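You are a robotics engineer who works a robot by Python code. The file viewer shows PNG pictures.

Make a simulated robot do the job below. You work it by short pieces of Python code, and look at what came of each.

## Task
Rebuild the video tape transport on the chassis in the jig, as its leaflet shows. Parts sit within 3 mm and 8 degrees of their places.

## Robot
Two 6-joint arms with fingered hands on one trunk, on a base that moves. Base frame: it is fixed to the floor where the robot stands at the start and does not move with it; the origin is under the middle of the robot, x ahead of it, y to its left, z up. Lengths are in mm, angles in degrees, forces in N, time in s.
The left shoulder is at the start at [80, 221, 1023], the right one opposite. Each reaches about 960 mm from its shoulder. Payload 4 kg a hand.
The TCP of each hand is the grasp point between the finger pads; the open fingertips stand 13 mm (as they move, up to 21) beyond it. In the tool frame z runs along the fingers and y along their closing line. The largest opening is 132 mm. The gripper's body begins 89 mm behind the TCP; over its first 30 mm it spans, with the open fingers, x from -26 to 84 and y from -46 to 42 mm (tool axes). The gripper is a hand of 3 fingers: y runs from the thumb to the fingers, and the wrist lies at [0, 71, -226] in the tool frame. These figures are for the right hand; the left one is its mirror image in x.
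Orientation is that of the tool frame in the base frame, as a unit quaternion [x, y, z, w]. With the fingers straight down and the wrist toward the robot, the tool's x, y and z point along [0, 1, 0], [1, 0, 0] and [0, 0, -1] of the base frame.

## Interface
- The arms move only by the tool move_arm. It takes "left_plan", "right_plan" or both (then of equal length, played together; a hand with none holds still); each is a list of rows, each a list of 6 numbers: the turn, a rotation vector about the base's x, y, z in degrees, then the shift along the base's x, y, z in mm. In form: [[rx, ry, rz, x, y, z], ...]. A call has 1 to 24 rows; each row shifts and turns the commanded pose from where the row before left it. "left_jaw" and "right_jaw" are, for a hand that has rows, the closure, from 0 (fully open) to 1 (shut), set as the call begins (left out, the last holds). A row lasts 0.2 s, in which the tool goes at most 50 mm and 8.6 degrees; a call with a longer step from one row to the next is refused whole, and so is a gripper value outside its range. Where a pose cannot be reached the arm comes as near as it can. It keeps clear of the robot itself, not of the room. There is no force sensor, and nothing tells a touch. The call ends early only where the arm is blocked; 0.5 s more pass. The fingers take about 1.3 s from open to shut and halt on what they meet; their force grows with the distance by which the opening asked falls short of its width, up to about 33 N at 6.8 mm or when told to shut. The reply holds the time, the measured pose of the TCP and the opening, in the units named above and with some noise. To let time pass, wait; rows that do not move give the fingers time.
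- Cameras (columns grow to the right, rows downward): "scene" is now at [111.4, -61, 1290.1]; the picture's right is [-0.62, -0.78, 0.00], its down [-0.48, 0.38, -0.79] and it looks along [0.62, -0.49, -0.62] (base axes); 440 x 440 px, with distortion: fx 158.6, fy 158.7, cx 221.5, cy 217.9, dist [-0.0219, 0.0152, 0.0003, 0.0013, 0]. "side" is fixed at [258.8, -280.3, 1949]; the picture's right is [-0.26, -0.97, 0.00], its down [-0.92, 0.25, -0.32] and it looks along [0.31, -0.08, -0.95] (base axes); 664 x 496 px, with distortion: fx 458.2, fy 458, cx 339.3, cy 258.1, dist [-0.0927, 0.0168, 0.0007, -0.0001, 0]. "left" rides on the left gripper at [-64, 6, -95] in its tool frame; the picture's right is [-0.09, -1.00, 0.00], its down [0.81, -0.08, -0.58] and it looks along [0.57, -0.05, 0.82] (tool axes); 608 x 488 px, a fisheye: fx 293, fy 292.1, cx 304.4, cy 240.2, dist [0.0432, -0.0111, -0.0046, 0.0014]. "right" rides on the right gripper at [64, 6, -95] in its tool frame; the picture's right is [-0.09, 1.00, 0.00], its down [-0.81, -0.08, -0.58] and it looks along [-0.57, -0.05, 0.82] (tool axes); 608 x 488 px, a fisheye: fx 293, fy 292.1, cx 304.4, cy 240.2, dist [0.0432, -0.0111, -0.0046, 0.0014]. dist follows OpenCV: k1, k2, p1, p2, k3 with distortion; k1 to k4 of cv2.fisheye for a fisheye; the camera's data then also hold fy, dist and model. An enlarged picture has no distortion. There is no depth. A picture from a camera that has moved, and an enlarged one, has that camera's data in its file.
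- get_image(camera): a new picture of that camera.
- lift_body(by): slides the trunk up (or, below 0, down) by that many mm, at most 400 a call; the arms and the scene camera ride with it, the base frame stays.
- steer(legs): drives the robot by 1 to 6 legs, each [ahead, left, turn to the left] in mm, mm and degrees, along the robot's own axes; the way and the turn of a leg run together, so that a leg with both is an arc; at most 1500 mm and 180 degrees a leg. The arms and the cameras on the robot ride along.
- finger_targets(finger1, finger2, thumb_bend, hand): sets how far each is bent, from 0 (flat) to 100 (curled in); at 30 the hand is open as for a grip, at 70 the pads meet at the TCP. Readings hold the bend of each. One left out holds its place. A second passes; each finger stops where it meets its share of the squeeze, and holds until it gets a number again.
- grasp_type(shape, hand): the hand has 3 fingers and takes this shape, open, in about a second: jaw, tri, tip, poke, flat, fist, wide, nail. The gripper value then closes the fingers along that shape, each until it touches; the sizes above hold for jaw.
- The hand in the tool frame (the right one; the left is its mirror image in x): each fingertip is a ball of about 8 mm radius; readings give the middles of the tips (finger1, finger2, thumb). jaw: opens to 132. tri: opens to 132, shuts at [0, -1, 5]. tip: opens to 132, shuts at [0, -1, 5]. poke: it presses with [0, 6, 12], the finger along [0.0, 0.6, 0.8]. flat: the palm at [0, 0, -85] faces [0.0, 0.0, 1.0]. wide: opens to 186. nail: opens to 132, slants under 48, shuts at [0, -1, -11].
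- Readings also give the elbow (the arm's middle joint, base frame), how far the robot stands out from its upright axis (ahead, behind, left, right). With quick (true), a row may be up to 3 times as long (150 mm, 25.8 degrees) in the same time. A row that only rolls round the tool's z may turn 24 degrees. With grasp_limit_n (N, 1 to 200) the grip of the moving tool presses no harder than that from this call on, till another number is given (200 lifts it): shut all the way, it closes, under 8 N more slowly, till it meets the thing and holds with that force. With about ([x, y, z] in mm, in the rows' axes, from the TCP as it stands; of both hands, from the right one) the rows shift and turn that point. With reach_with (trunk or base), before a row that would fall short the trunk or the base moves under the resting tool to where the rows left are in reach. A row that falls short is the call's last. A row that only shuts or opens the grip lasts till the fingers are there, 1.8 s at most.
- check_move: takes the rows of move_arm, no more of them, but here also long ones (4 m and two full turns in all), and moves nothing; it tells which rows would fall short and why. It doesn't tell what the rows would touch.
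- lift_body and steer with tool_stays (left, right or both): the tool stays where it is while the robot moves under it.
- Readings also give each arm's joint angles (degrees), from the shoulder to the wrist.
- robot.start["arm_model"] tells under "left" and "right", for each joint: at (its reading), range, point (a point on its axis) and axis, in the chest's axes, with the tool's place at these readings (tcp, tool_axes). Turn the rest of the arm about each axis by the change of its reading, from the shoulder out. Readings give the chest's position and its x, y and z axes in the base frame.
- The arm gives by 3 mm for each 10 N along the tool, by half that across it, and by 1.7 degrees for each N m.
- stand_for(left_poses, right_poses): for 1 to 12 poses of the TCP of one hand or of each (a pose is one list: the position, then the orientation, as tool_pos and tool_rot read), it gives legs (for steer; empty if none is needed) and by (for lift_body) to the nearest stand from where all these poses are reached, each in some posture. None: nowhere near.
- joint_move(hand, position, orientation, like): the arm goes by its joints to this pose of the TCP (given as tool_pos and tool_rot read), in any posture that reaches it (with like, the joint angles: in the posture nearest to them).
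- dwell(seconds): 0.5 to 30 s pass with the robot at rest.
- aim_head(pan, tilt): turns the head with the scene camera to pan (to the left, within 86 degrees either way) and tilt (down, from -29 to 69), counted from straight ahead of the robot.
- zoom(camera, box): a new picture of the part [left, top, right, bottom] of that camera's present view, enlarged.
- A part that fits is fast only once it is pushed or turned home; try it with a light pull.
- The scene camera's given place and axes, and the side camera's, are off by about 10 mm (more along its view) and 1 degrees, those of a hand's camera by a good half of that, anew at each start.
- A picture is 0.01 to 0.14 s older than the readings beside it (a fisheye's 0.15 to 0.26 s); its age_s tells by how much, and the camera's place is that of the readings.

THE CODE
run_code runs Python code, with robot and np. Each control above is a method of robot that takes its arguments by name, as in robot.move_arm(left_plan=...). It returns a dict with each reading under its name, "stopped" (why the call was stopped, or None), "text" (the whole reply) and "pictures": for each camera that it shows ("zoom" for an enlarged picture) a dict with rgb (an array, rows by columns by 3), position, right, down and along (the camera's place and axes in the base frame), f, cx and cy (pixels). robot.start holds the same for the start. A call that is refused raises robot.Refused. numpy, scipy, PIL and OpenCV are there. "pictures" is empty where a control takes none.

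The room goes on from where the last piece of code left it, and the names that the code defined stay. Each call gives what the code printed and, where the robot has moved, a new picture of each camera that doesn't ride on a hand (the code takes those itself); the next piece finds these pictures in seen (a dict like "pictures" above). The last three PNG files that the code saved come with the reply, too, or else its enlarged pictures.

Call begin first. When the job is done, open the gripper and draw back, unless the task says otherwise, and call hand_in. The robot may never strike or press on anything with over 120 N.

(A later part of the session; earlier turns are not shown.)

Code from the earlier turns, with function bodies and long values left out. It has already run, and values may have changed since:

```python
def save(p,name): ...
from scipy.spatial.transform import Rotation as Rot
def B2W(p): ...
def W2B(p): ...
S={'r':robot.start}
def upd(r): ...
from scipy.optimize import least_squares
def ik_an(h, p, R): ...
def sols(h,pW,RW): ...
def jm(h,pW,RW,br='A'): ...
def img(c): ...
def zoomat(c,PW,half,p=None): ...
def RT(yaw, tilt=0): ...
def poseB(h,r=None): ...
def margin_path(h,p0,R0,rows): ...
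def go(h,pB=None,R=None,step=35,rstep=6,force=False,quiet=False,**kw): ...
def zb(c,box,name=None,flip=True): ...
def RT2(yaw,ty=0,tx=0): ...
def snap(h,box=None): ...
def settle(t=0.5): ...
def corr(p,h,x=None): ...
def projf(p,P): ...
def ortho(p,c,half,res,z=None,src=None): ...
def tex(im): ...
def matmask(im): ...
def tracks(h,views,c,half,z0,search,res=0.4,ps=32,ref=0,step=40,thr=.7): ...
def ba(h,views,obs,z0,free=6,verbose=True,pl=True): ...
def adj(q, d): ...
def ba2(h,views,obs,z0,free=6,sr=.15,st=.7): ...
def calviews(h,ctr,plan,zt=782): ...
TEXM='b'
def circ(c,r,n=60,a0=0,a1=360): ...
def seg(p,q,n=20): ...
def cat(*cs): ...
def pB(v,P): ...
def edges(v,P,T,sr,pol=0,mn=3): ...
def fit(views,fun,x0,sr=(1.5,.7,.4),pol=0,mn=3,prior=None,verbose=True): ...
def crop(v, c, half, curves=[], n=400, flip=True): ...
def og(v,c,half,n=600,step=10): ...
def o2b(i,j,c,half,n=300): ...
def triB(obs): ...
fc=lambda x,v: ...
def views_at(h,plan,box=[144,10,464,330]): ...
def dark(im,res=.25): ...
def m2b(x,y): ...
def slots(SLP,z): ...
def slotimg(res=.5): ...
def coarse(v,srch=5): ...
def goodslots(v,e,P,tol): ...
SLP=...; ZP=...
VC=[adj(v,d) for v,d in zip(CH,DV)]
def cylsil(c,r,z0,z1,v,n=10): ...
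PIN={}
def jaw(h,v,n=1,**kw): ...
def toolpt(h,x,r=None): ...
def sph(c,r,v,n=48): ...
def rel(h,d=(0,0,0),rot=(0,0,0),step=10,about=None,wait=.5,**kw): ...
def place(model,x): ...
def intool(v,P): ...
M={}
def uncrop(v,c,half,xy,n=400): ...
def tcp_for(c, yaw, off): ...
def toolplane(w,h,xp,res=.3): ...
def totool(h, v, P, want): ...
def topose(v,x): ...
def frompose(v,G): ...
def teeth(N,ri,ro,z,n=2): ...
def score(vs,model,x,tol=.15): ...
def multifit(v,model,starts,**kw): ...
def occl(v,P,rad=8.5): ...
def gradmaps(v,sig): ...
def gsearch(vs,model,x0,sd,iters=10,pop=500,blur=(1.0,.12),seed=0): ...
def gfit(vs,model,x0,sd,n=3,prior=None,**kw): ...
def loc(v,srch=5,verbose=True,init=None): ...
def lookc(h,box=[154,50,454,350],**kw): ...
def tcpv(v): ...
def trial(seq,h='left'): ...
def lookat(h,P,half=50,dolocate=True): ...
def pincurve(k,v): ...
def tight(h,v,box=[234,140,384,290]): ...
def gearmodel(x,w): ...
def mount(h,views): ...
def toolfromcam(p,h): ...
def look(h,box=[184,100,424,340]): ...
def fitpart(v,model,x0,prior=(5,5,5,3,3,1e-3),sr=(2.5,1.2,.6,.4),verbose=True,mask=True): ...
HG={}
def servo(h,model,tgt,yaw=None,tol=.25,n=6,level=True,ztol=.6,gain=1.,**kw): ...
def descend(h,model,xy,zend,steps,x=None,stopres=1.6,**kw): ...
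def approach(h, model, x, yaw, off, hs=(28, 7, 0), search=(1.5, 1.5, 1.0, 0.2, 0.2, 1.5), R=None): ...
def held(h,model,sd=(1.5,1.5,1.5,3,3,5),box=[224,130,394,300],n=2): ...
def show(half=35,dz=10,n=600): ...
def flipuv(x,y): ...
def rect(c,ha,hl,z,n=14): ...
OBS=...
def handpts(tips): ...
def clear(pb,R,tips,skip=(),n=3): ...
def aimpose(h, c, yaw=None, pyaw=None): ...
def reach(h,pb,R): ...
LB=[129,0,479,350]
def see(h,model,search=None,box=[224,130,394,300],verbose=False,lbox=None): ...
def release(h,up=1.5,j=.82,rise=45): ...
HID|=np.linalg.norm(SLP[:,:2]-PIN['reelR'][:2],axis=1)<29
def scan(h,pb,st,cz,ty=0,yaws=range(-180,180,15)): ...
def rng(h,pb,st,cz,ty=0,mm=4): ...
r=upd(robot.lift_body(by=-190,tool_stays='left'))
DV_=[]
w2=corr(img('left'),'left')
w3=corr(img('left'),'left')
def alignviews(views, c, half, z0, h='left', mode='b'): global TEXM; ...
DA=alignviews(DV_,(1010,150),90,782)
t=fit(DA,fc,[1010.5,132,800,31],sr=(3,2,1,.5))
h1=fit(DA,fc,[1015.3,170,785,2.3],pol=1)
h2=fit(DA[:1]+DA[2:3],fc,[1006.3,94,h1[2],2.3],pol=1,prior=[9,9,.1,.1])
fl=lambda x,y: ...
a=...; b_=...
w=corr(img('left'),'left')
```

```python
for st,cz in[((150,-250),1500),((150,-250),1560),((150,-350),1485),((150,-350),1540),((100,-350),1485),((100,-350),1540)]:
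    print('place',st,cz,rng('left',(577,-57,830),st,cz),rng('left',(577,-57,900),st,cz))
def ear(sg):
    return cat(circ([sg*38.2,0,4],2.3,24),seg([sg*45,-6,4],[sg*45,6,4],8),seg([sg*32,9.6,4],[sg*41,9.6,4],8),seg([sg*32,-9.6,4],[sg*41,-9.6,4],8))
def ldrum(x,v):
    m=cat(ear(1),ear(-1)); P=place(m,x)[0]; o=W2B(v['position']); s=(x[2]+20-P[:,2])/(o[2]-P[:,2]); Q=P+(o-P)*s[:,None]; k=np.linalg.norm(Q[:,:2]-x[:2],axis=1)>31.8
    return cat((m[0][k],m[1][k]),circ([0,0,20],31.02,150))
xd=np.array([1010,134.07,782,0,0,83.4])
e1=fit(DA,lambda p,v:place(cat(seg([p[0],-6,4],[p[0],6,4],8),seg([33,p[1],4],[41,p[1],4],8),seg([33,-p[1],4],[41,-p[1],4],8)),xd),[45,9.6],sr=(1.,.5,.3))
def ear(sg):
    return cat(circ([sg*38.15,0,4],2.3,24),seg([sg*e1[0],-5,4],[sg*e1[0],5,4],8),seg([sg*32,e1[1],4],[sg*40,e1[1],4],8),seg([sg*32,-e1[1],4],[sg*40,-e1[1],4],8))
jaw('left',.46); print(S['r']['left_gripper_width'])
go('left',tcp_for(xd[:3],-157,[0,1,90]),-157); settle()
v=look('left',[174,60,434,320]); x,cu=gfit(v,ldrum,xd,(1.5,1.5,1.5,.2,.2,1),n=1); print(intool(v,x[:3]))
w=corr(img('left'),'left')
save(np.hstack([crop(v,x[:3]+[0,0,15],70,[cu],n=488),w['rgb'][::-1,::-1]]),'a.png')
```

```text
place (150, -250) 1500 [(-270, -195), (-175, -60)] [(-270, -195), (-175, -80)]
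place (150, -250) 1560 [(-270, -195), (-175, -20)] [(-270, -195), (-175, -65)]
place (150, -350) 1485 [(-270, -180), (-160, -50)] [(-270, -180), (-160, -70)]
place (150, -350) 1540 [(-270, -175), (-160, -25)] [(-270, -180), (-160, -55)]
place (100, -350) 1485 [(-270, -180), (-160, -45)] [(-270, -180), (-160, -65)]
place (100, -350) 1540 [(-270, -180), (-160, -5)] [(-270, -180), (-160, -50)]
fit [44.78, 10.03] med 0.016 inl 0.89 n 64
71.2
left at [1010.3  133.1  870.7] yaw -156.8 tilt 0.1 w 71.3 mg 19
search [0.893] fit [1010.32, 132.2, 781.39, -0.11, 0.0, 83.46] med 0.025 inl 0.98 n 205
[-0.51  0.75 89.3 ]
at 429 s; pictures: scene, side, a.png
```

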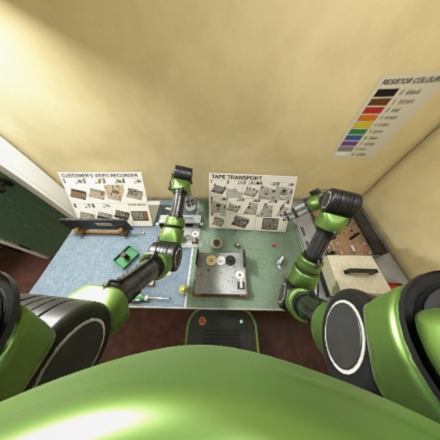

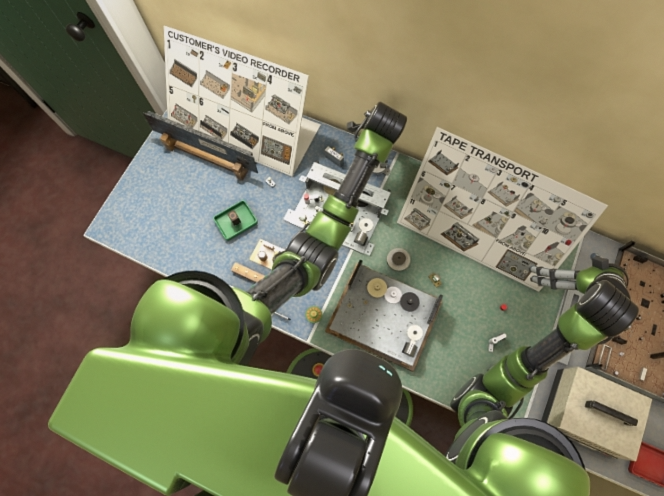

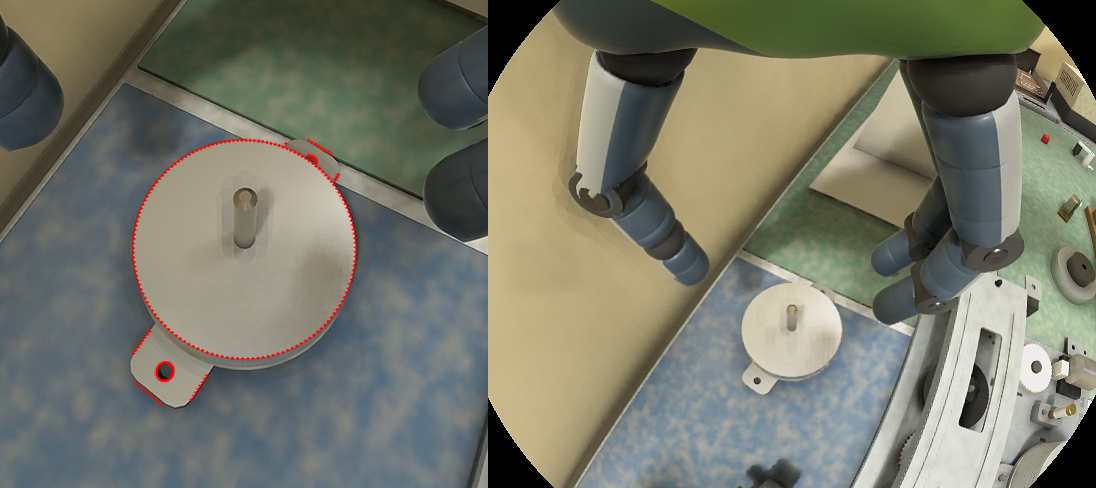

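```python
def stepdown(h,model,x,off,hs,box=[174,70,434,330],search=(1.,1.,1.,.2,.2,1.)):
    for dz in hs:
        rel(h,totool(h,S['last'][0],x[:3],off)+[0,0,dz],step=7)
        v=look(h,box); x,cu=gfit(v,model,x,search,n=1); print('   in tool',intool(v,x[:3]).round(2)); S['last']=(v,v,x,cu); HG[h]=topose(v,x)
    return x
S['last']=(v,v,x,cu)
x=stepdown('left',ldrum,x,[0,0.5,17.8],[35,18,0]); a=show(55)
jaw('left',1,grasp_limit_n=6); settle(); jaw('left',1,grasp_limit_n=16); settle()
DB=[184,100,424,340]
x=held('left',ldrum,box=DB)
rel('left',[0,0,20],step=5); x=held('left',ldrum,box=DB)
save(np.hstack([a,show(55)]),'a.png')
```

```text
search [0.904] fit [1010.8, 133.24, 781.32, -0.08, 0.0, 83.43] med 0.024 inl 0.98 n 193
   in tool [ 0.07  0.05 53.64]
search [0.904] fit [1009.17, 133.24, 783.48, -0.2, -0.03, 83.43] med 0.023 inl 1.00 n 194
   in tool [-0.18 -0.   35.01]
search [0.912] fit [1009.54, 134.09, 781.72, -0.05, -0.05, 83.48] med 0.021 inl 0.99 n 197
   in tool [-0.06  1.   18.84]
search [0.899, 0.899] fit [1009.96, 134.45, 781.93, 0.07, -0.5, 83.75] med 0.021 inl 1.00 n 178
   in tool [-0.19  0.52 18.33] w 54.5 [[-11.0, 35.4, 4.5], [12.7, 35.1, 5.2], [-0.3, -34.6, 4.7]]
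search [0.876, 0.876] fit [1010.11, 133.96, 801.85, 0.12, -0.61, 83.72] med 0.018 inl 1.00 n 174
   in tool [-0.19  0.5  18.38] w 54.5 [[-11.0, 35.4, 4.5], [12.7, 35.1, 5.2], [-0.3, -34.6, 4.7]]
at 439 s; pictures: scene, side, a.png
```

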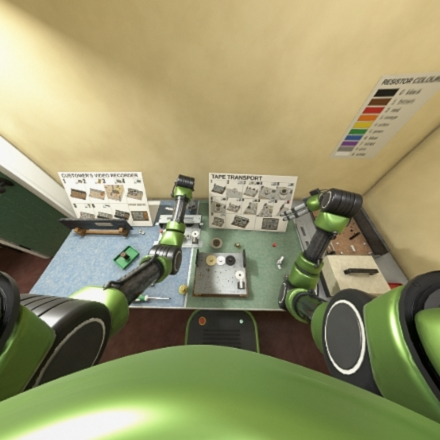

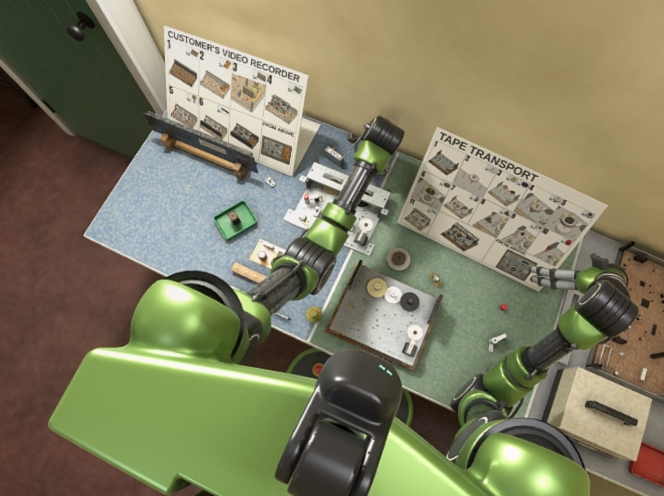

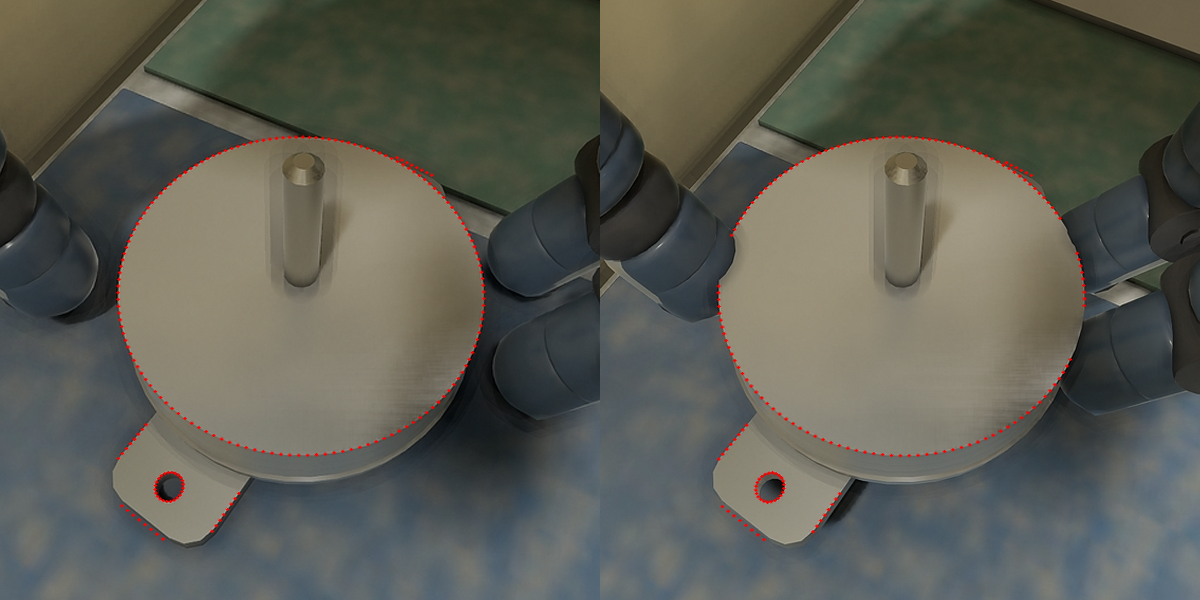

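```python
e1[0]=44.2
go('left',poseB('left')[0]*[1,1,0]+[0,0,930],step=20); go('left',[920,140,950],-135,step=20)
r=upd(robot.steer(legs=[[-160,0,0]])); print(W2B(r['chest position']),poseB('left'))
r=upd(robot.lift_body(by=245,tool_stays='left')); print(W2B(r['chest position']),poseB('left'),r['left_gripper_width'])
r=upd(robot.steer(legs=[[0,-290,0]])); print(W2B(r['chest position']),poseB('left'),poseB('right'),r['left_gripper_width'])
x=held('left',ldrum,box=DB)
save(show(55),'a.png')
```

```text
left at [1009.1  132.3  931.5] yaw -156.8 tilt 0.2 w 54.5 mg 17
left at [922.5 141.7 951.7] yaw -135.3 tilt 0.1 w 54.5 mg 13
[ 143.88  -60.34 1292.5 ] (array([764.99, 139.42, 950.8 ]), np.float64(-135.45614519699697), np.float64(0.11458321384871258))
[ 144.42  -59.89 1536.6 ] (array([765.93, 137.34, 949.5 ]), np.float64(-135.4564327351286), np.float64(0.4131340005607981)) 54.5
[ 145.47 -353.75 1536.6 ] (array([ 766.44, -152.57,  951.2 ]), np.float64(-135.13323720601971), np.float64(0.4723766679472745)) (array([ 681.42, -671.04, 1252.9 ]), np.float64(130.1039427722741), np.float64(31.938572066920962)) 54.5
search [0.734, 0.733] fit [766.99, -151.75, 931.32, 0.55, -0.4, 105.86] med 0.029 inl 0.99 n 161
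   in tool [-0.24  0.37 18.36] w 54.5 [[-11.0, 35.4, 4.5], [12.7, 35.1, 5.2], [0.5, -36.7, 4.2]]
at 452 s; pictures: scene, side, a.png
```

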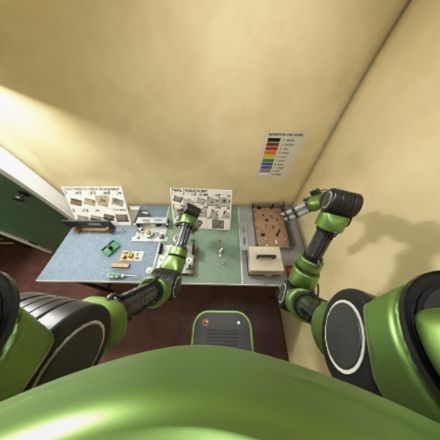

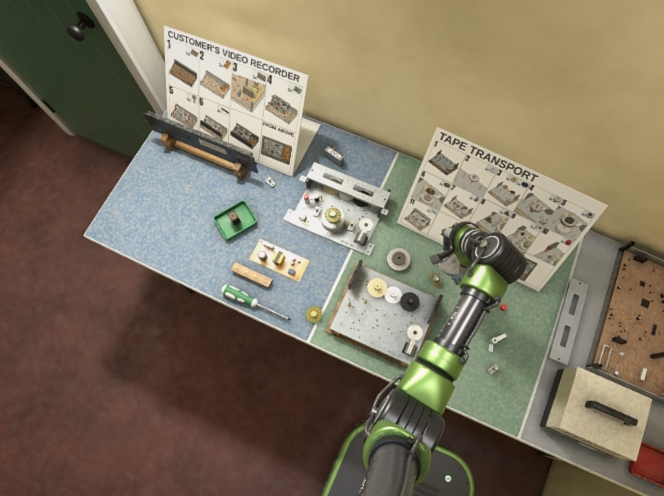

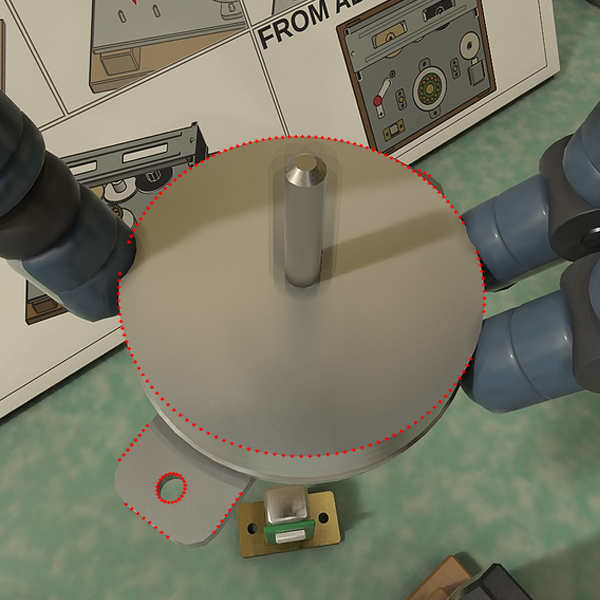

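```python
dc=(PIN['dB'][:2]+PIN['dF'][:2])/2; e=PIN['dF'][:2]-PIN['dB'][:2]; dyaw=np.degrees(np.arctan2(e[1],e[0])); print(dc,dyaw,np.linalg.norm(e))
for k in('gL1','gL2','gR1','gR2','h1','h2','tail'): OBS[k]=('c',PIN[k][:2],1.5,ZP+PIN[k][3]+.5)
pb,R=aimpose('left',np.r_[dc,ZP],pyaw=dyaw); print(pb,clear(pb,R,[[12,41,5],[-12,41,5],[0,-42,4]],('plate',)),reach('left',pb,R),reach('left',pb+[0,0,50],R))
go('left',[640,-80,915],-105,step=25); go('left',[pb[0],pb[1],895],-85,step=20); go('left',pb+[0,0,45],R,step=20); go('left',pb+[0,0,28],R,step=10); settle()
S['inl']=0
x=see('left',ldrum,search=(1,1,1,2,2,2),verbose=True,box=DB)
save(np.hstack([show(55),crop(S['last'][0],x[:3],90,[slots(SLP,ZP)],n=600)]),'a.png')
```

```text
[576.64 -57.25] 179.78410252686888 76.46670578218914
[576.67 -56.64 831.33] [(2.2, 'gR1'), (4.8, 'gR2'), (14.0, 'gL2')] (18, array([  2.,   4.,   0.,  74., -35., -97., -62.])) (11, array([   2.,    2.,    0.,   85.,  -36., -104.,  -67.]))
left at [638.3 -78.2 916.7] yaw -105.1 tilt 0.1 w 54.5 mg 31
left at [579.1 -55.1 892. ] yaw -85.0 tilt 0.3 w 54.5 mg 22
left at [576.4 -57.8 878.3] yaw -61.1 tilt 0.2 w 54.5 mg 11
left at [576.4 -56.2 857.6] yaw -61.2 tilt 0.8 w 54.5 mg 12
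loc [-0.02, 0.01, -0.04, 0.74, -0.8, -1.63] slots 8 med 0.063
search [0.763, 0.763] fit [578.0, -57.9, 836.2, 0.23, -1.45, 179.85] med 0.029 inl 0.99 n 158
part [578.0, -57.9, 836.2, 0.23, -1.45, 179.85] slip [0.45, -0.36, 0.13] 1.8 deg inl 0.80 slots 8 w 54.5
at 458 s; pictures: scene, side, a.png
```

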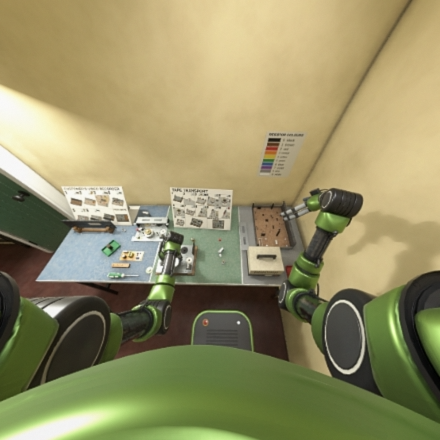

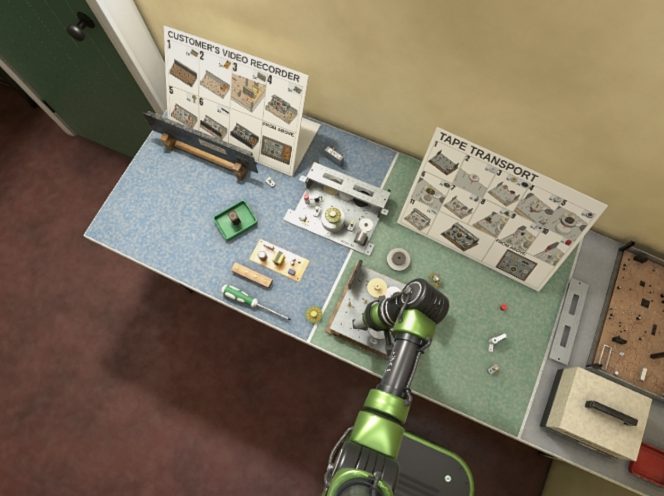

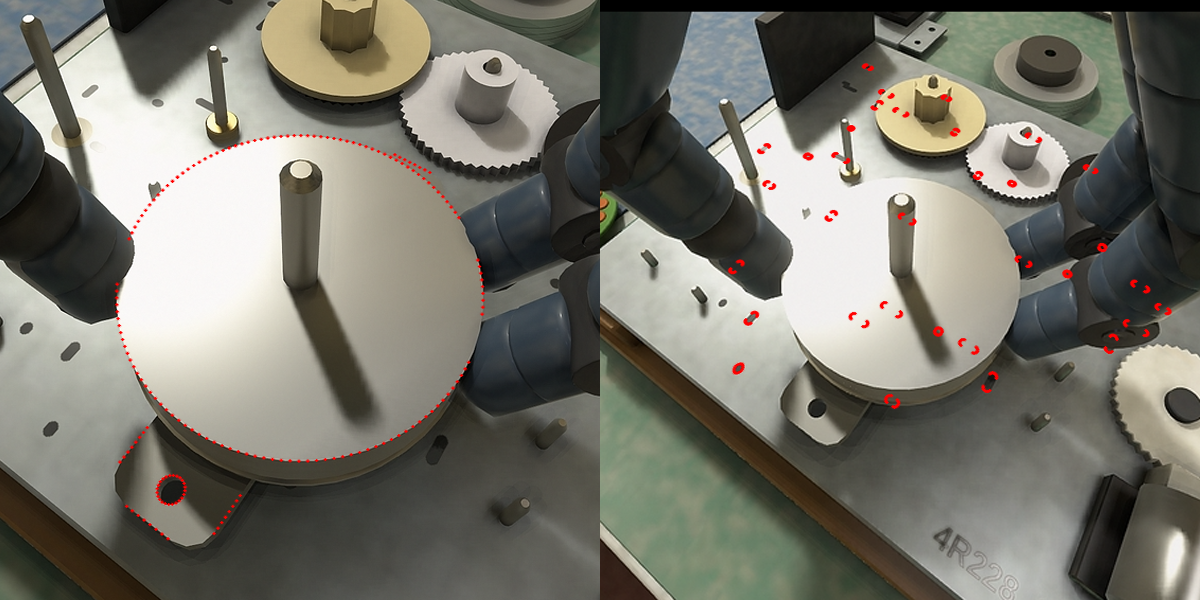

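```python
tp=fit(DA,lambda p,v:circ([xd[0],xd[1],p[0]],p[1],30),[834,1.5],sr=(.7,.4,.3)); ZS=tp[0]-782; RS=tp[1]
def sil_local(r,z0,z1,x,v,n=10,c=(0,0)):
    R=Rot.from_rotvec(np.radians([x[3],x[4],0]))*Rot.from_euler('z',x[5],degrees=True); o=R.inv().apply(W2B(v['position'])-x[:3])
    return cylsil(c,r,z0,z1,{'position':B2W(o)},n)
def ldrum(x,v):
    m=cat(ear(1),ear(-1)); P=place(m,x)[0]; o=W2B(v['position']); s=(x[2]+20-P[:,2])/(o[2]-P[:,2]); Q=P+(o-P)*s[:,None]; k=np.linalg.norm(Q[:,:2]-x[:2],axis=1)>32.5
    return cat((m[0][k],m[1][k]),circ([0,0,20],31.02,120),circ([0,0,ZS],RS,24),sil_local(3,22,46,x,v,14))
x=see('left',ldrum,search=(.5,.5,.5,1,1,1),box=DB); a=show(55)
x=servo('left',ldrum,np.r_[dc,ZP+10+7],yaw=dyaw,n=1,box=DB)
x=servo('left',ldrum,np.r_[dc,ZP+10.3+2.5],yaw=dyaw,gain=.55,tol=.35,ztol=1.,n=5,box=DB)
v=S['last'][1]
save(np.hstack([a,crop(v,np.r_[PIN['dF'][:2],ZP+12],20,[S['last'][3],pincurve('dF',v),circ(np.r_[PIN['dF'][:2],ZP+10],1.1,12)],n=600)]),'a.png')
```

```text
fit [832.76, 1.73] med 0.120 inl 0.70 n 73
search [0.78, 0.779] fit [578.03, -57.88, 836.16, 0.29, -1.48, 179.86] med 0.028 inl 0.99 n 171
part [578.03, -57.88, 836.16, 0.29, -1.48, 179.86] slip [0.03, -0.01, 0.04] 0.1 deg inl 0.76 slots 8 w 54.5
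part [578.02, -57.88, 836.17, 0.29, -1.48, 179.86] slip [-0.0, -0.0, -0.01] 0.0 deg inl 0.75 slots 8 w 54.5
part [576.86, -56.93, 830.49, 0.27, -0.43, 179.82] slip [0.0, 0.01, 0.02] 0.0 deg inl 0.78 slots 9 w 54.5
part [576.86, -56.93, 830.49, 0.27, -0.43, 179.82] slip [0.0, 0.0, 0.0] 0.0 deg inl 0.77 slots 9 w 54.5
part [576.41, -56.67, 825.52, 0.27, -0.44, 179.82] slip [-0.0, -0.01, -0.01] 0.0 deg inl 0.79 slots 8 w 54.5
part [576.02, -56.32, 825.55, 0.28, -0.43, 179.83] slip [-0.01, 0.0, -0.0] 0.0 deg inl 0.78 slots 7 w 54.5
part [577.03, -57.56, 825.62, 0.27, -0.39, 179.84] slip [0.0, -0.0, -0.0] 0.0 deg inl 0.78 slots 8 w 54.5
part [575.67, -57.82, 825.44, -0.02, 0.45, 179.8] slip [-0.22, 0.01, 0.1] 0.9 deg inl 0.79 slots 8 w 54.2
part [576.74, -56.93, 825.51, -0.0, 0.48, 179.82] slip [-0.0, 0.0, -0.0] 0.0 deg inl 0.79 slots 8 w 54.2
at 465 s; pictures: scene, side, a.png
```

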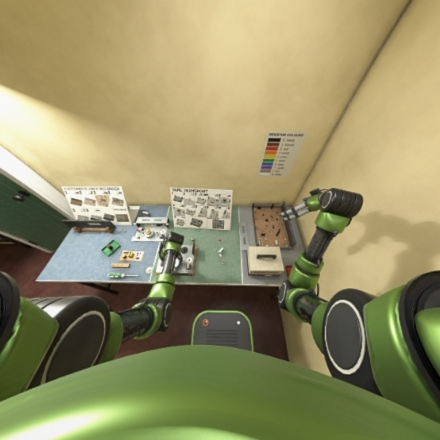

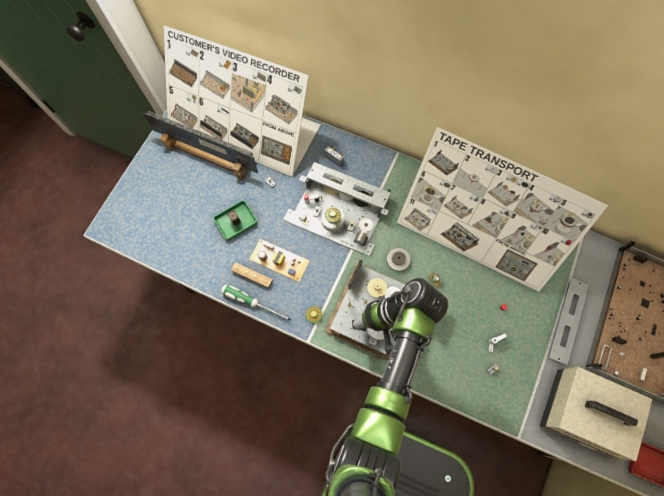

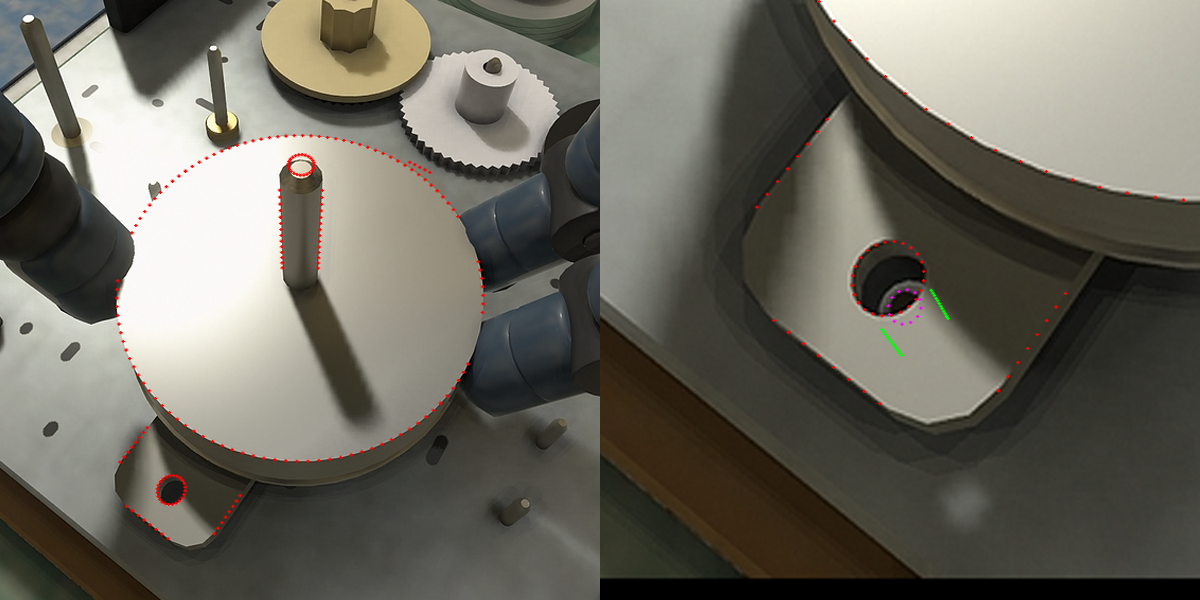

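```python
x=descend('left',ldrum,dc,ZP-1.5,[2.5,2,2.5,3,2,2,2],x,box=DB)
save(show(55),'a.png')
```

```text
part [575.6, -57.42, 823.47, -0.02, 0.47, 179.8] slip [0.0, -0.0, 0.0] 0.0 deg inl 0.79 slots 8 w 54.2
   lag 0.46  off [-1.04 -0.17]
part [576.57, -57.51, 821.36, -0.05, 0.39, 179.78] slip [-0.0, 0.0, -0.01] 0.0 deg inl 0.81 slots 8 w 54.2
   lag 0.35  off [-0.07 -0.27]
part [576.54, -57.76, 819.38, 0.03, 0.43, 179.86] slip [0.01, -0.02, 0.01] 0.0 deg inl 0.80 slots 8 w 54.2
   lag 0.87  off [-0.09 -0.52]
part [576.91, -57.12, 815.59, -0.01, 0.5, 179.8] slip [-0.01, -0.0, 0.03] 0.1 deg inl 0.78 slots 8 w 54.2
   lag 0.08  off [0.28 0.12]
part [576.67, -57.27, 813.79, -0.01, 0.38, 179.83] slip [0.01, -0.0, -0.04] 0.1 deg inl 0.79 slots 8 w 54.2
   lag 0.28  off [ 0.03 -0.02]
part [576.69, -56.78, 813.36, 0.14, -0.19, 179.84] slip [0.1, 0.06, -0.09] 0.5 deg inl 0.78 slots 8 w 54.2
   lag 1.85  off [0.05 0.46]
   resistance
at 473 s; pictures: scene, side, a.png
```

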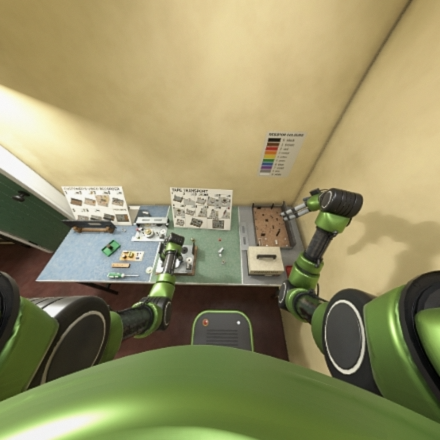

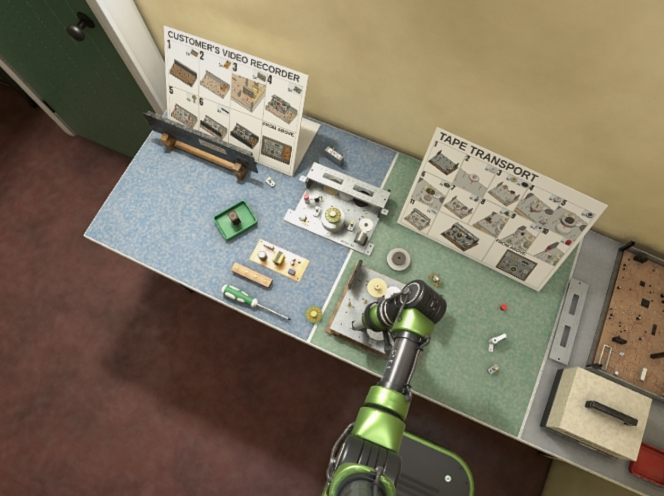

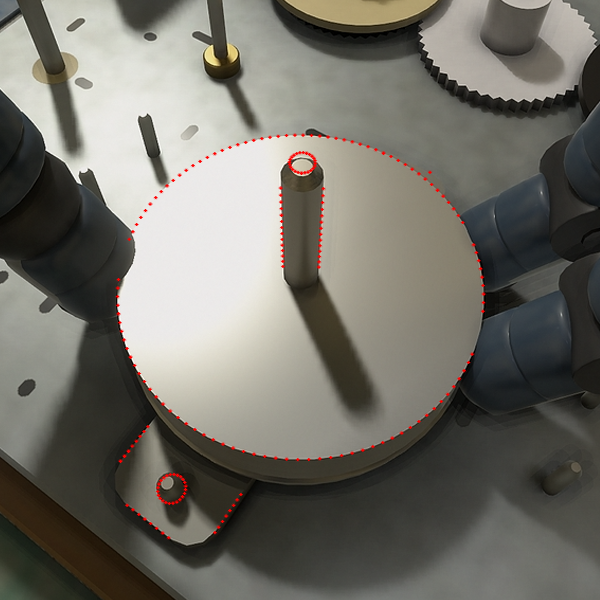

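```python
release('left',1.8,.49,rise=62)
v=lookc('left',LB); xs,cu=gfit(v,ldrum,x,(.5,.5,.5,1,1,1),n=1); a=crop(v,x[:3]+[0,0,8],80,[cu],n=600); XLD=xs
HID|=np.linalg.norm(SLP[:,:2]-dc,axis=1)<35; OBS['ldrum']=('c',dc,31,833.5); OBS['shaft']=('c',dc,3,865)
go('left',[600,-57,900],-100); go('left',[620,-57,945],-130)
for st,cz in[((200,-60),1450),((200,-30),1480),((180,-100),1450)]:
    print(st,cz,'udrum',rng('left',(790,-35,812),st,cz),'place',rng('left',(577,-57,910),st,cz),'stator',rng('left',(520,85,800),st,cz),'gA',rng('left',(845,381,800),st,cz),'R head',rng('right',(785,-148,800),st,cz),'R place',rng('right',(549,19,880),st,cz))
save(a,'a.png')
```

```text
loc [0.0, -0.03, 0.05, 0.67, -1.53, -2.4] slots 13 med 0.055
search [0.8] fit [576.19, -56.93, 813.81, 0.16, 0.08, 179.87] med 0.055 inl 0.91 n 227
left at [601.4 -57.1 899.6] yaw -100.2 tilt 0.5 w 66.5 mg 10
left at [618.2 -56.1 944.9] yaw -130.0 tilt 0.3 w 66.5 mg 34
(200, -60) 1450 udrum [(-270, -210), (-190, -80)] place [(-270, -230), (-205, -125)] stator [(-270, -205), (-190, -85)] gA [(-220, -170), (-150, -95)] R head [(55, 185), (205, 265)] R place [(130, 215), (240, 265)]
(200, -30) 1480 udrum [(-270, -215), (-195, -115)] place [(-270, -230), (-210, -120)] stator [(-270, -210), (-195, -80)] gA [(-210, -170), (-155, -110)] R head [(70, 180), (200, 265)] R place [(120, 215), (235, 265)]
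(180, -100) 1450 udrum [(-270, -205), (-185, -80)] place [(-270, -220), (-195, -120)] stator [(-270, -195), (-180, -75)] gA [(-185, -165), (-150, -130)] R head [(90, 190), (210, 265)] R place [(125, 220), (240, 265)]
at 481 s; pictures: scene, side, a.png
```

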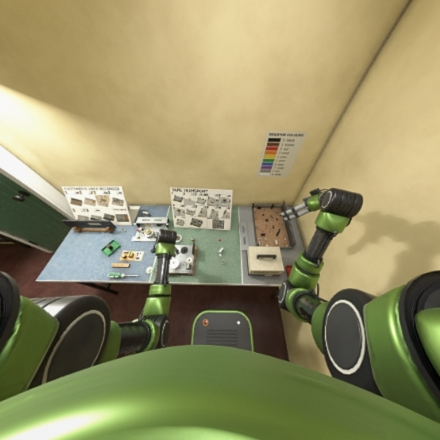

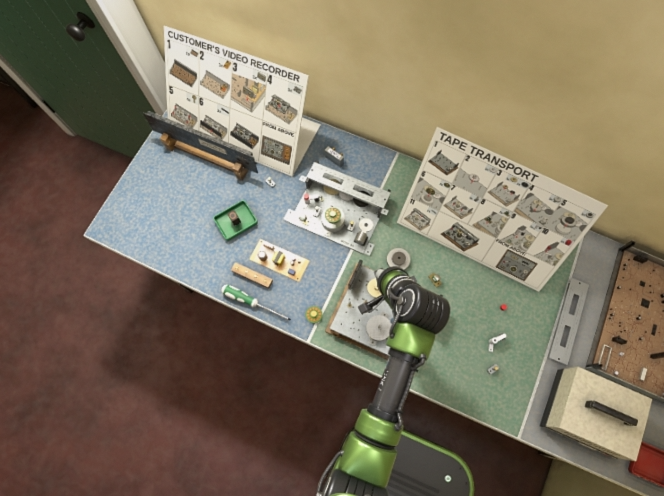

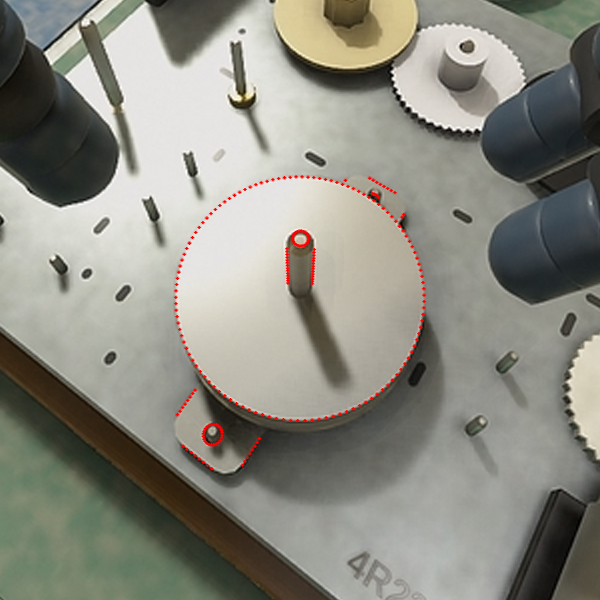

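```python
r=upd(robot.lift_body(by=-67,tool_stays='left'))
r=upd(robot.steer(legs=[[55,314,0]])); print(W2B(r['chest position']),poseB('left'),poseB('right'))
u0,e=triB([(VC[0],flipuv(230,85)),(VC[1],flipuv(871-608,143)),(VC[3],flipuv(954-608,727-608)),(VC[7],flipuv(924-608,124)),(VC[9],flipuv(807-608,798-608))]); print(u0,e)
vs=[VC[k] for k in(0,1,2,3,6,7,8,9)]
uh=fit(vs,fc,np.r_[u0,3.3],pol=1); ut=fit(vs,fc,np.r_[uh[:3],17],sr=(2,1,.5)); us=fit(vs,fc,np.r_[uh[:2],uh[2]-12,31],sr=(3,1.5,.7,.5))
go('left',[740,40,930],-125); go('left',[uh[0]-5,uh[1]+3,885],-125); settle(); v=lookc('left',LB)
save(np.hstack([crop(VC[1],uh[:3]-[0,0,10],45,[fc(uh,0),fc(ut,0),fc(us,0)],n=600),crop(v,uh[:3]-[0,0,10],45,[fc(uh,0),fc(ut,0),fc(us,0)],n=600)]),'a.png')
```

```text
[ 197.79  -39.22 1472.5 ] (array([674.16, 252.98, 945.6 ]), np.float64(-130.42168977131337), np.float64(0.22915932491320273)) (array([ 732.85, -361.4 , 1187.3 ]), np.float64(129.71015583991672), np.float64(32.04820285477947))
[774.58 -32.84 801.59] [0.2, 0.44, 0.61, 0.26, 0.2]
fit [774.49, -32.88, 801.64, 3.09] med 0.107 inl 0.87 n 480
fit [774.45, -32.95, 801.6, 18.08] med 0.072 inl 0.90 n 452
fit [774.43, -32.93, 791.59, 31.26] med 0.061 inl 0.93 n 465
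left at [740.9  41.3 929.9] yaw -125.0 tilt 0.2 w 66.6 mg 22
left at [768.4 -28.5 883.7] yaw -124.9 tilt 0.3 w 66.6 mg 23
loc [-0.01, -0.0, -0.02, 1.46, 0.09, -3.24] slots 3 med 0.081
at 489 s; pictures: scene, side, a.png
```

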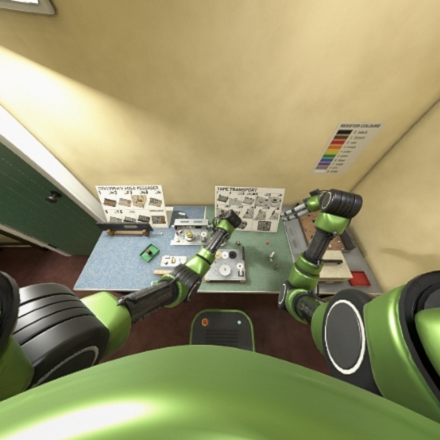

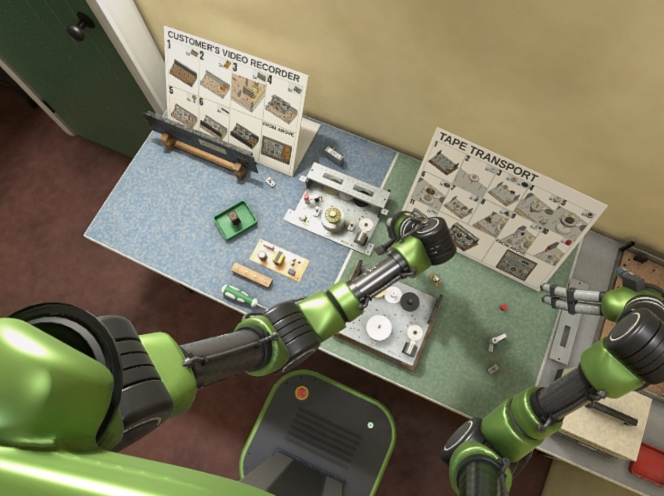

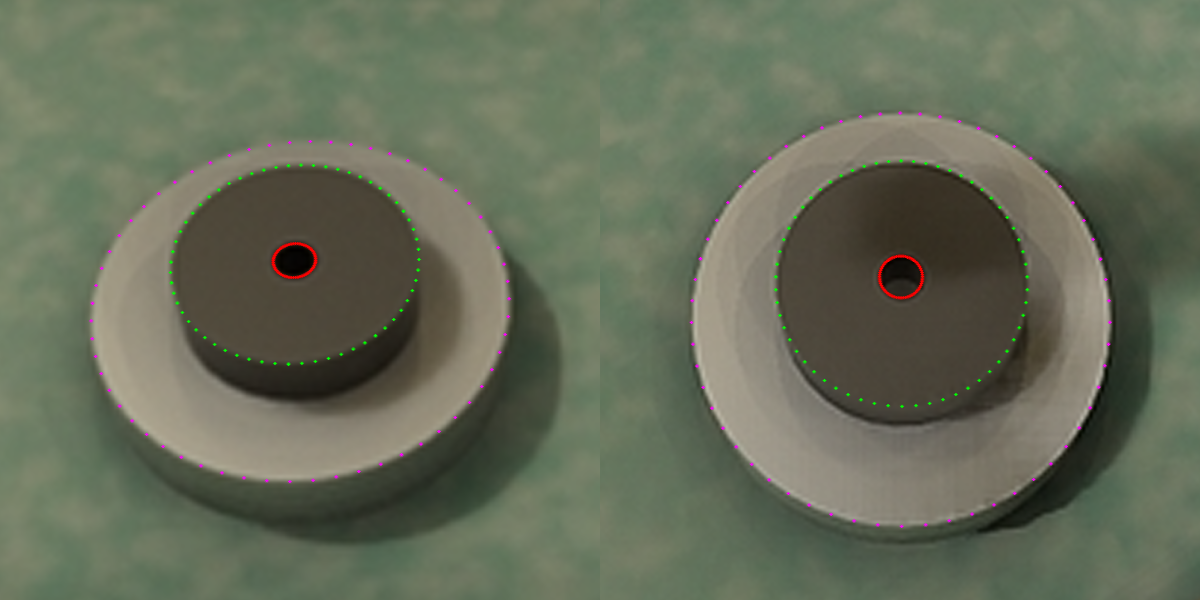

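```python
M['udrum']=cat(circ([0,0,22],3.25,30),circ([0,0,22],18.0,90),circ([0,0,12],31.05,130))
def udrum(x,v):
    m=M['udrum']; P=place(m,x)[0]; o=W2B(v['position']); s=(x[2]+22-P[:,2])/(o[2]-P[:,2]); Q=P+(o-P)*s[:,None]; k=(m[0][:,2]>20)|(np.linalg.norm(Q[:,:2]-x[:2],axis=1)>19.5)
    return m[0][k],m[1][k]
jaw('left',.46)
print(reach('left',np.array([774,-33,796.]),RT(-113)))
go('left',[772.5,-33,850],-113); settle(); v=look('left',[174,70,434,330]); x,cu=gfit(v,udrum,[773,-33,782,0,0,0],(1.5,1.5,1.5,.2,.2,1e-3),n=2); S['last']=(v,v,x,cu)
x=stepdown('left',udrum,x,[0,0.5,14.3],[25,6,0],search=(1,1,1,.2,.2,1e-3))
save(show(55),'a.png')
```

```text
(30, array([-31.,  35.,   0.,  32., -41., -78., -69.]))
left at [772.6 -33.7 851. ] yaw -113.1 tilt 0.2 w 70.6 mg 26
search [0.899, 0.899] fit [772.83, -32.29, 783.71, 0.03, -0.01, -0.0] med 0.030 inl 0.97 n 227
search [0.882] fit [772.08, -32.01, 782.86, 0.06, 0.04, -0.0] med 0.025 inl 0.99 n 228
   in tool [ 0.06 -0.3  38.66]
search [0.893] fit [771.49, -32.22, 783.1, -0.02, 0.05, -0.0] med 0.027 inl 1.00 n 230
   in tool [-0.52  1.44 20.98]
search [0.915] fit [771.76, -32.09, 782.83, -0.01, 0.05, -0.0] med 0.024 inl 1.00 n 246
   in tool [ 1.29  0.62 14.82]
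at 495 s; pictures: scene, side, a.png
```

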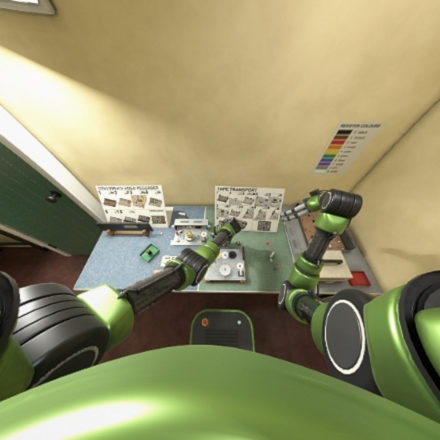

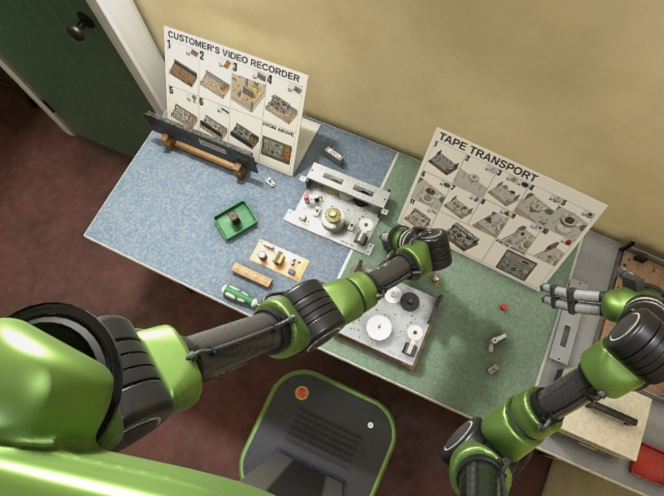

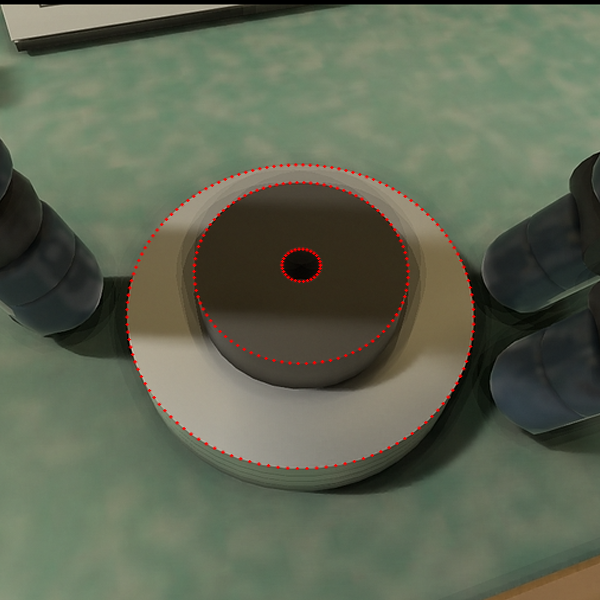

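```python
rel('left',[0,0,-.6])
jaw('left',1,grasp_limit_n=6); settle(); jaw('left',1,grasp_limit_n=14); settle()
x=held('left',udrum,box=DB,sd=(1.5,1.5,1.5,3,3,1e-3)); a=show(55)
rel('left',[0,0,12],step=3); x=held('left',udrum,box=DB,sd=(1.5,1.5,1.5,3,3,1e-3))
save(np.hstack([a,show(55)]),'a.png')
```

```text
search [0.865, 0.865] fit [771.43, -31.96, 783.09, 0.24, -0.05, 0.04] med 0.025 inl 0.99 n 226
   in tool [ 1.    0.59 13.33] w 53.9 [[-12.3, 35.0, 5.0], [12.5, 36.1, 4.7], [-0.1, -35.6, 4.4]]
search [0.873, 0.873] fit [772.85, -31.64, 794.87, 0.49, 0.22, 0.09] med 0.025 inl 0.99 n 221
   in tool [ 0.97  0.6  13.4 ] w 53.9 [[-12.3, 35.0, 5.0], [12.5, 36.1, 4.7], [-0.1, -35.6, 4.4]]
at 501 s; pictures: scene, side, a.png
```

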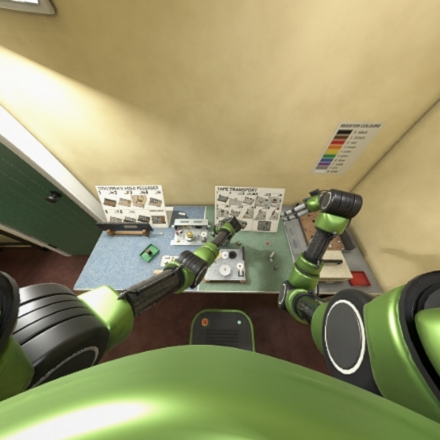

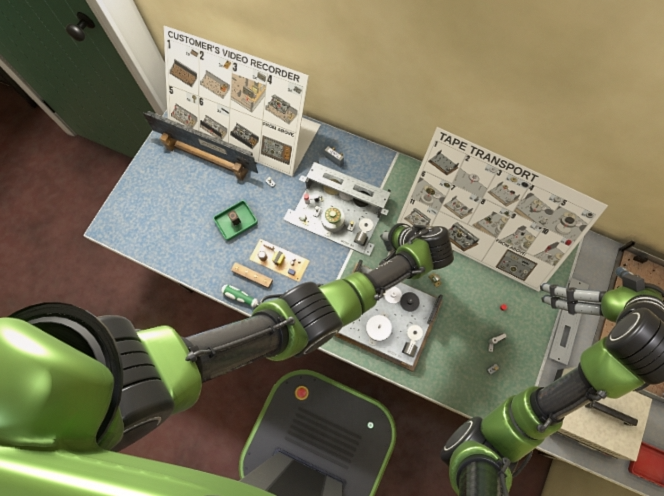

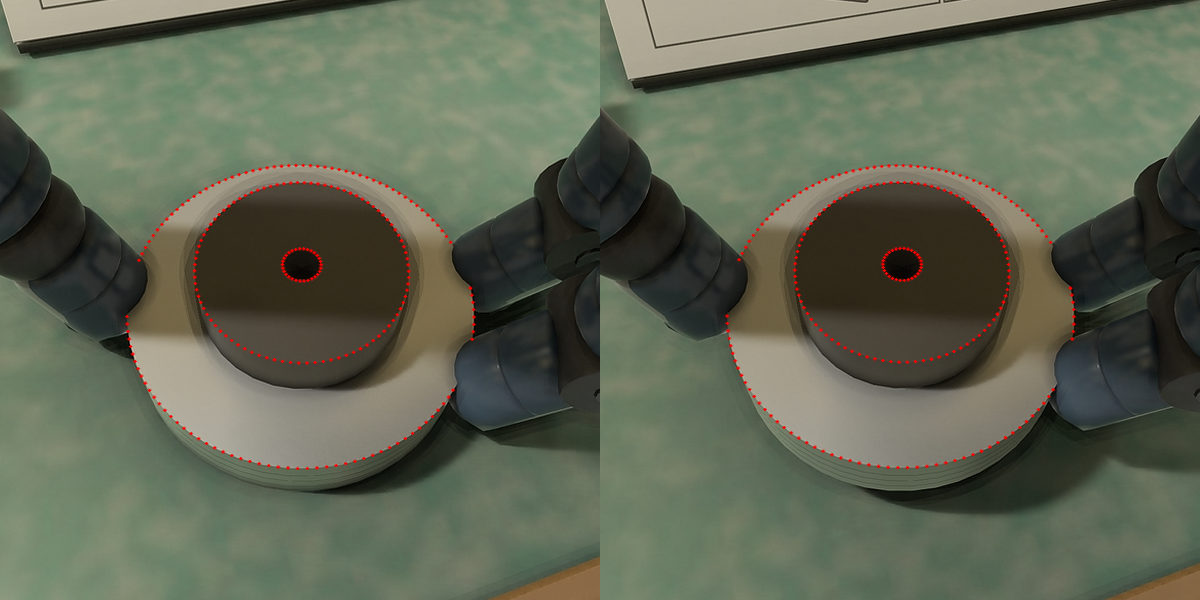

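```python
go('right',[620,-350,1020],RT(135,-14)); go('right',[610,-320,915],152)
go('left',poseB('left')[0]*[1,1,0]+[0,0,915],step=15)
sxy=(XLD[:2]+dc)/2
pb,R=aimpose('left',np.r_[sxy,864.5+14],-135); print(clear(pb-[0,0,45],R,[[12,41,5],[-12,41,5],[0,-42,4]],('plate','ldrum')))
go('left',[pb[0],pb[1],915],R,step=20); go('left',pb,R,step=8); settle()
S['inl']=0
x=see('left',udrum,search=(1,1,1,2,2,1e-3),verbose=True,box=DB)
w=lookat('right',x[:3]-[0,0,10],55); w.pop('tips')
shaftc=lambda p,v:cylsil(p[:2],3,836,861,v,16)
save(np.hstack([crop(S['last'][0],x[:3],90,[slots(SLP,ZP),S['last'][3]],n=600),crop(w,x[:3]-[0,0,10],45,[place(M['udrum'],x),shaftc(sxy,w),circ(x[:3],31)],n=600)]),'a.png')
```

```text
right at [ 620.7 -354.1 1021.7] yaw 135.2 tilt 14.0 w 130.6 mg 12
right at [ 611.6 -316.8  913.4] yaw 152.0 tilt 0.3 w 130.6 mg 15
left at [773.1 -31.3 915.1] yaw -113.1 tilt 0.1 w 53.9 mg 17
[(18.4, 'capstan'), (19.0, 'gL1'), (19.8, 'gR2')]
left at [573.1 -55.2 915.7] yaw -134.8 tilt 0.5 w 53.9 mg 12
left at [576.9 -55.8 891. ] yaw -135.4 tilt 0.4 w 53.9 mg 13
loc [0.03, 0.01, 0.05, 1.75, 0.54, -2.96] slots 12 med 0.058
search [0.8, 0.8] fit [577.45, -57.72, 875.61, 0.04, -0.08, -22.27] med 0.025 inl 1.00 n 197
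part [577.45, -57.72, 875.61, 0.04, -0.08, -22.27] slip [0.11, 0.05, 0.11] 0.0 deg inl 0.80 slots 12 w 53.9
loc [-0.0, 0.0, -0.0, -0.45, -2.97, -1.97] slots 2 med 0.085
at 512 s; pictures: scene, side, a.png
```

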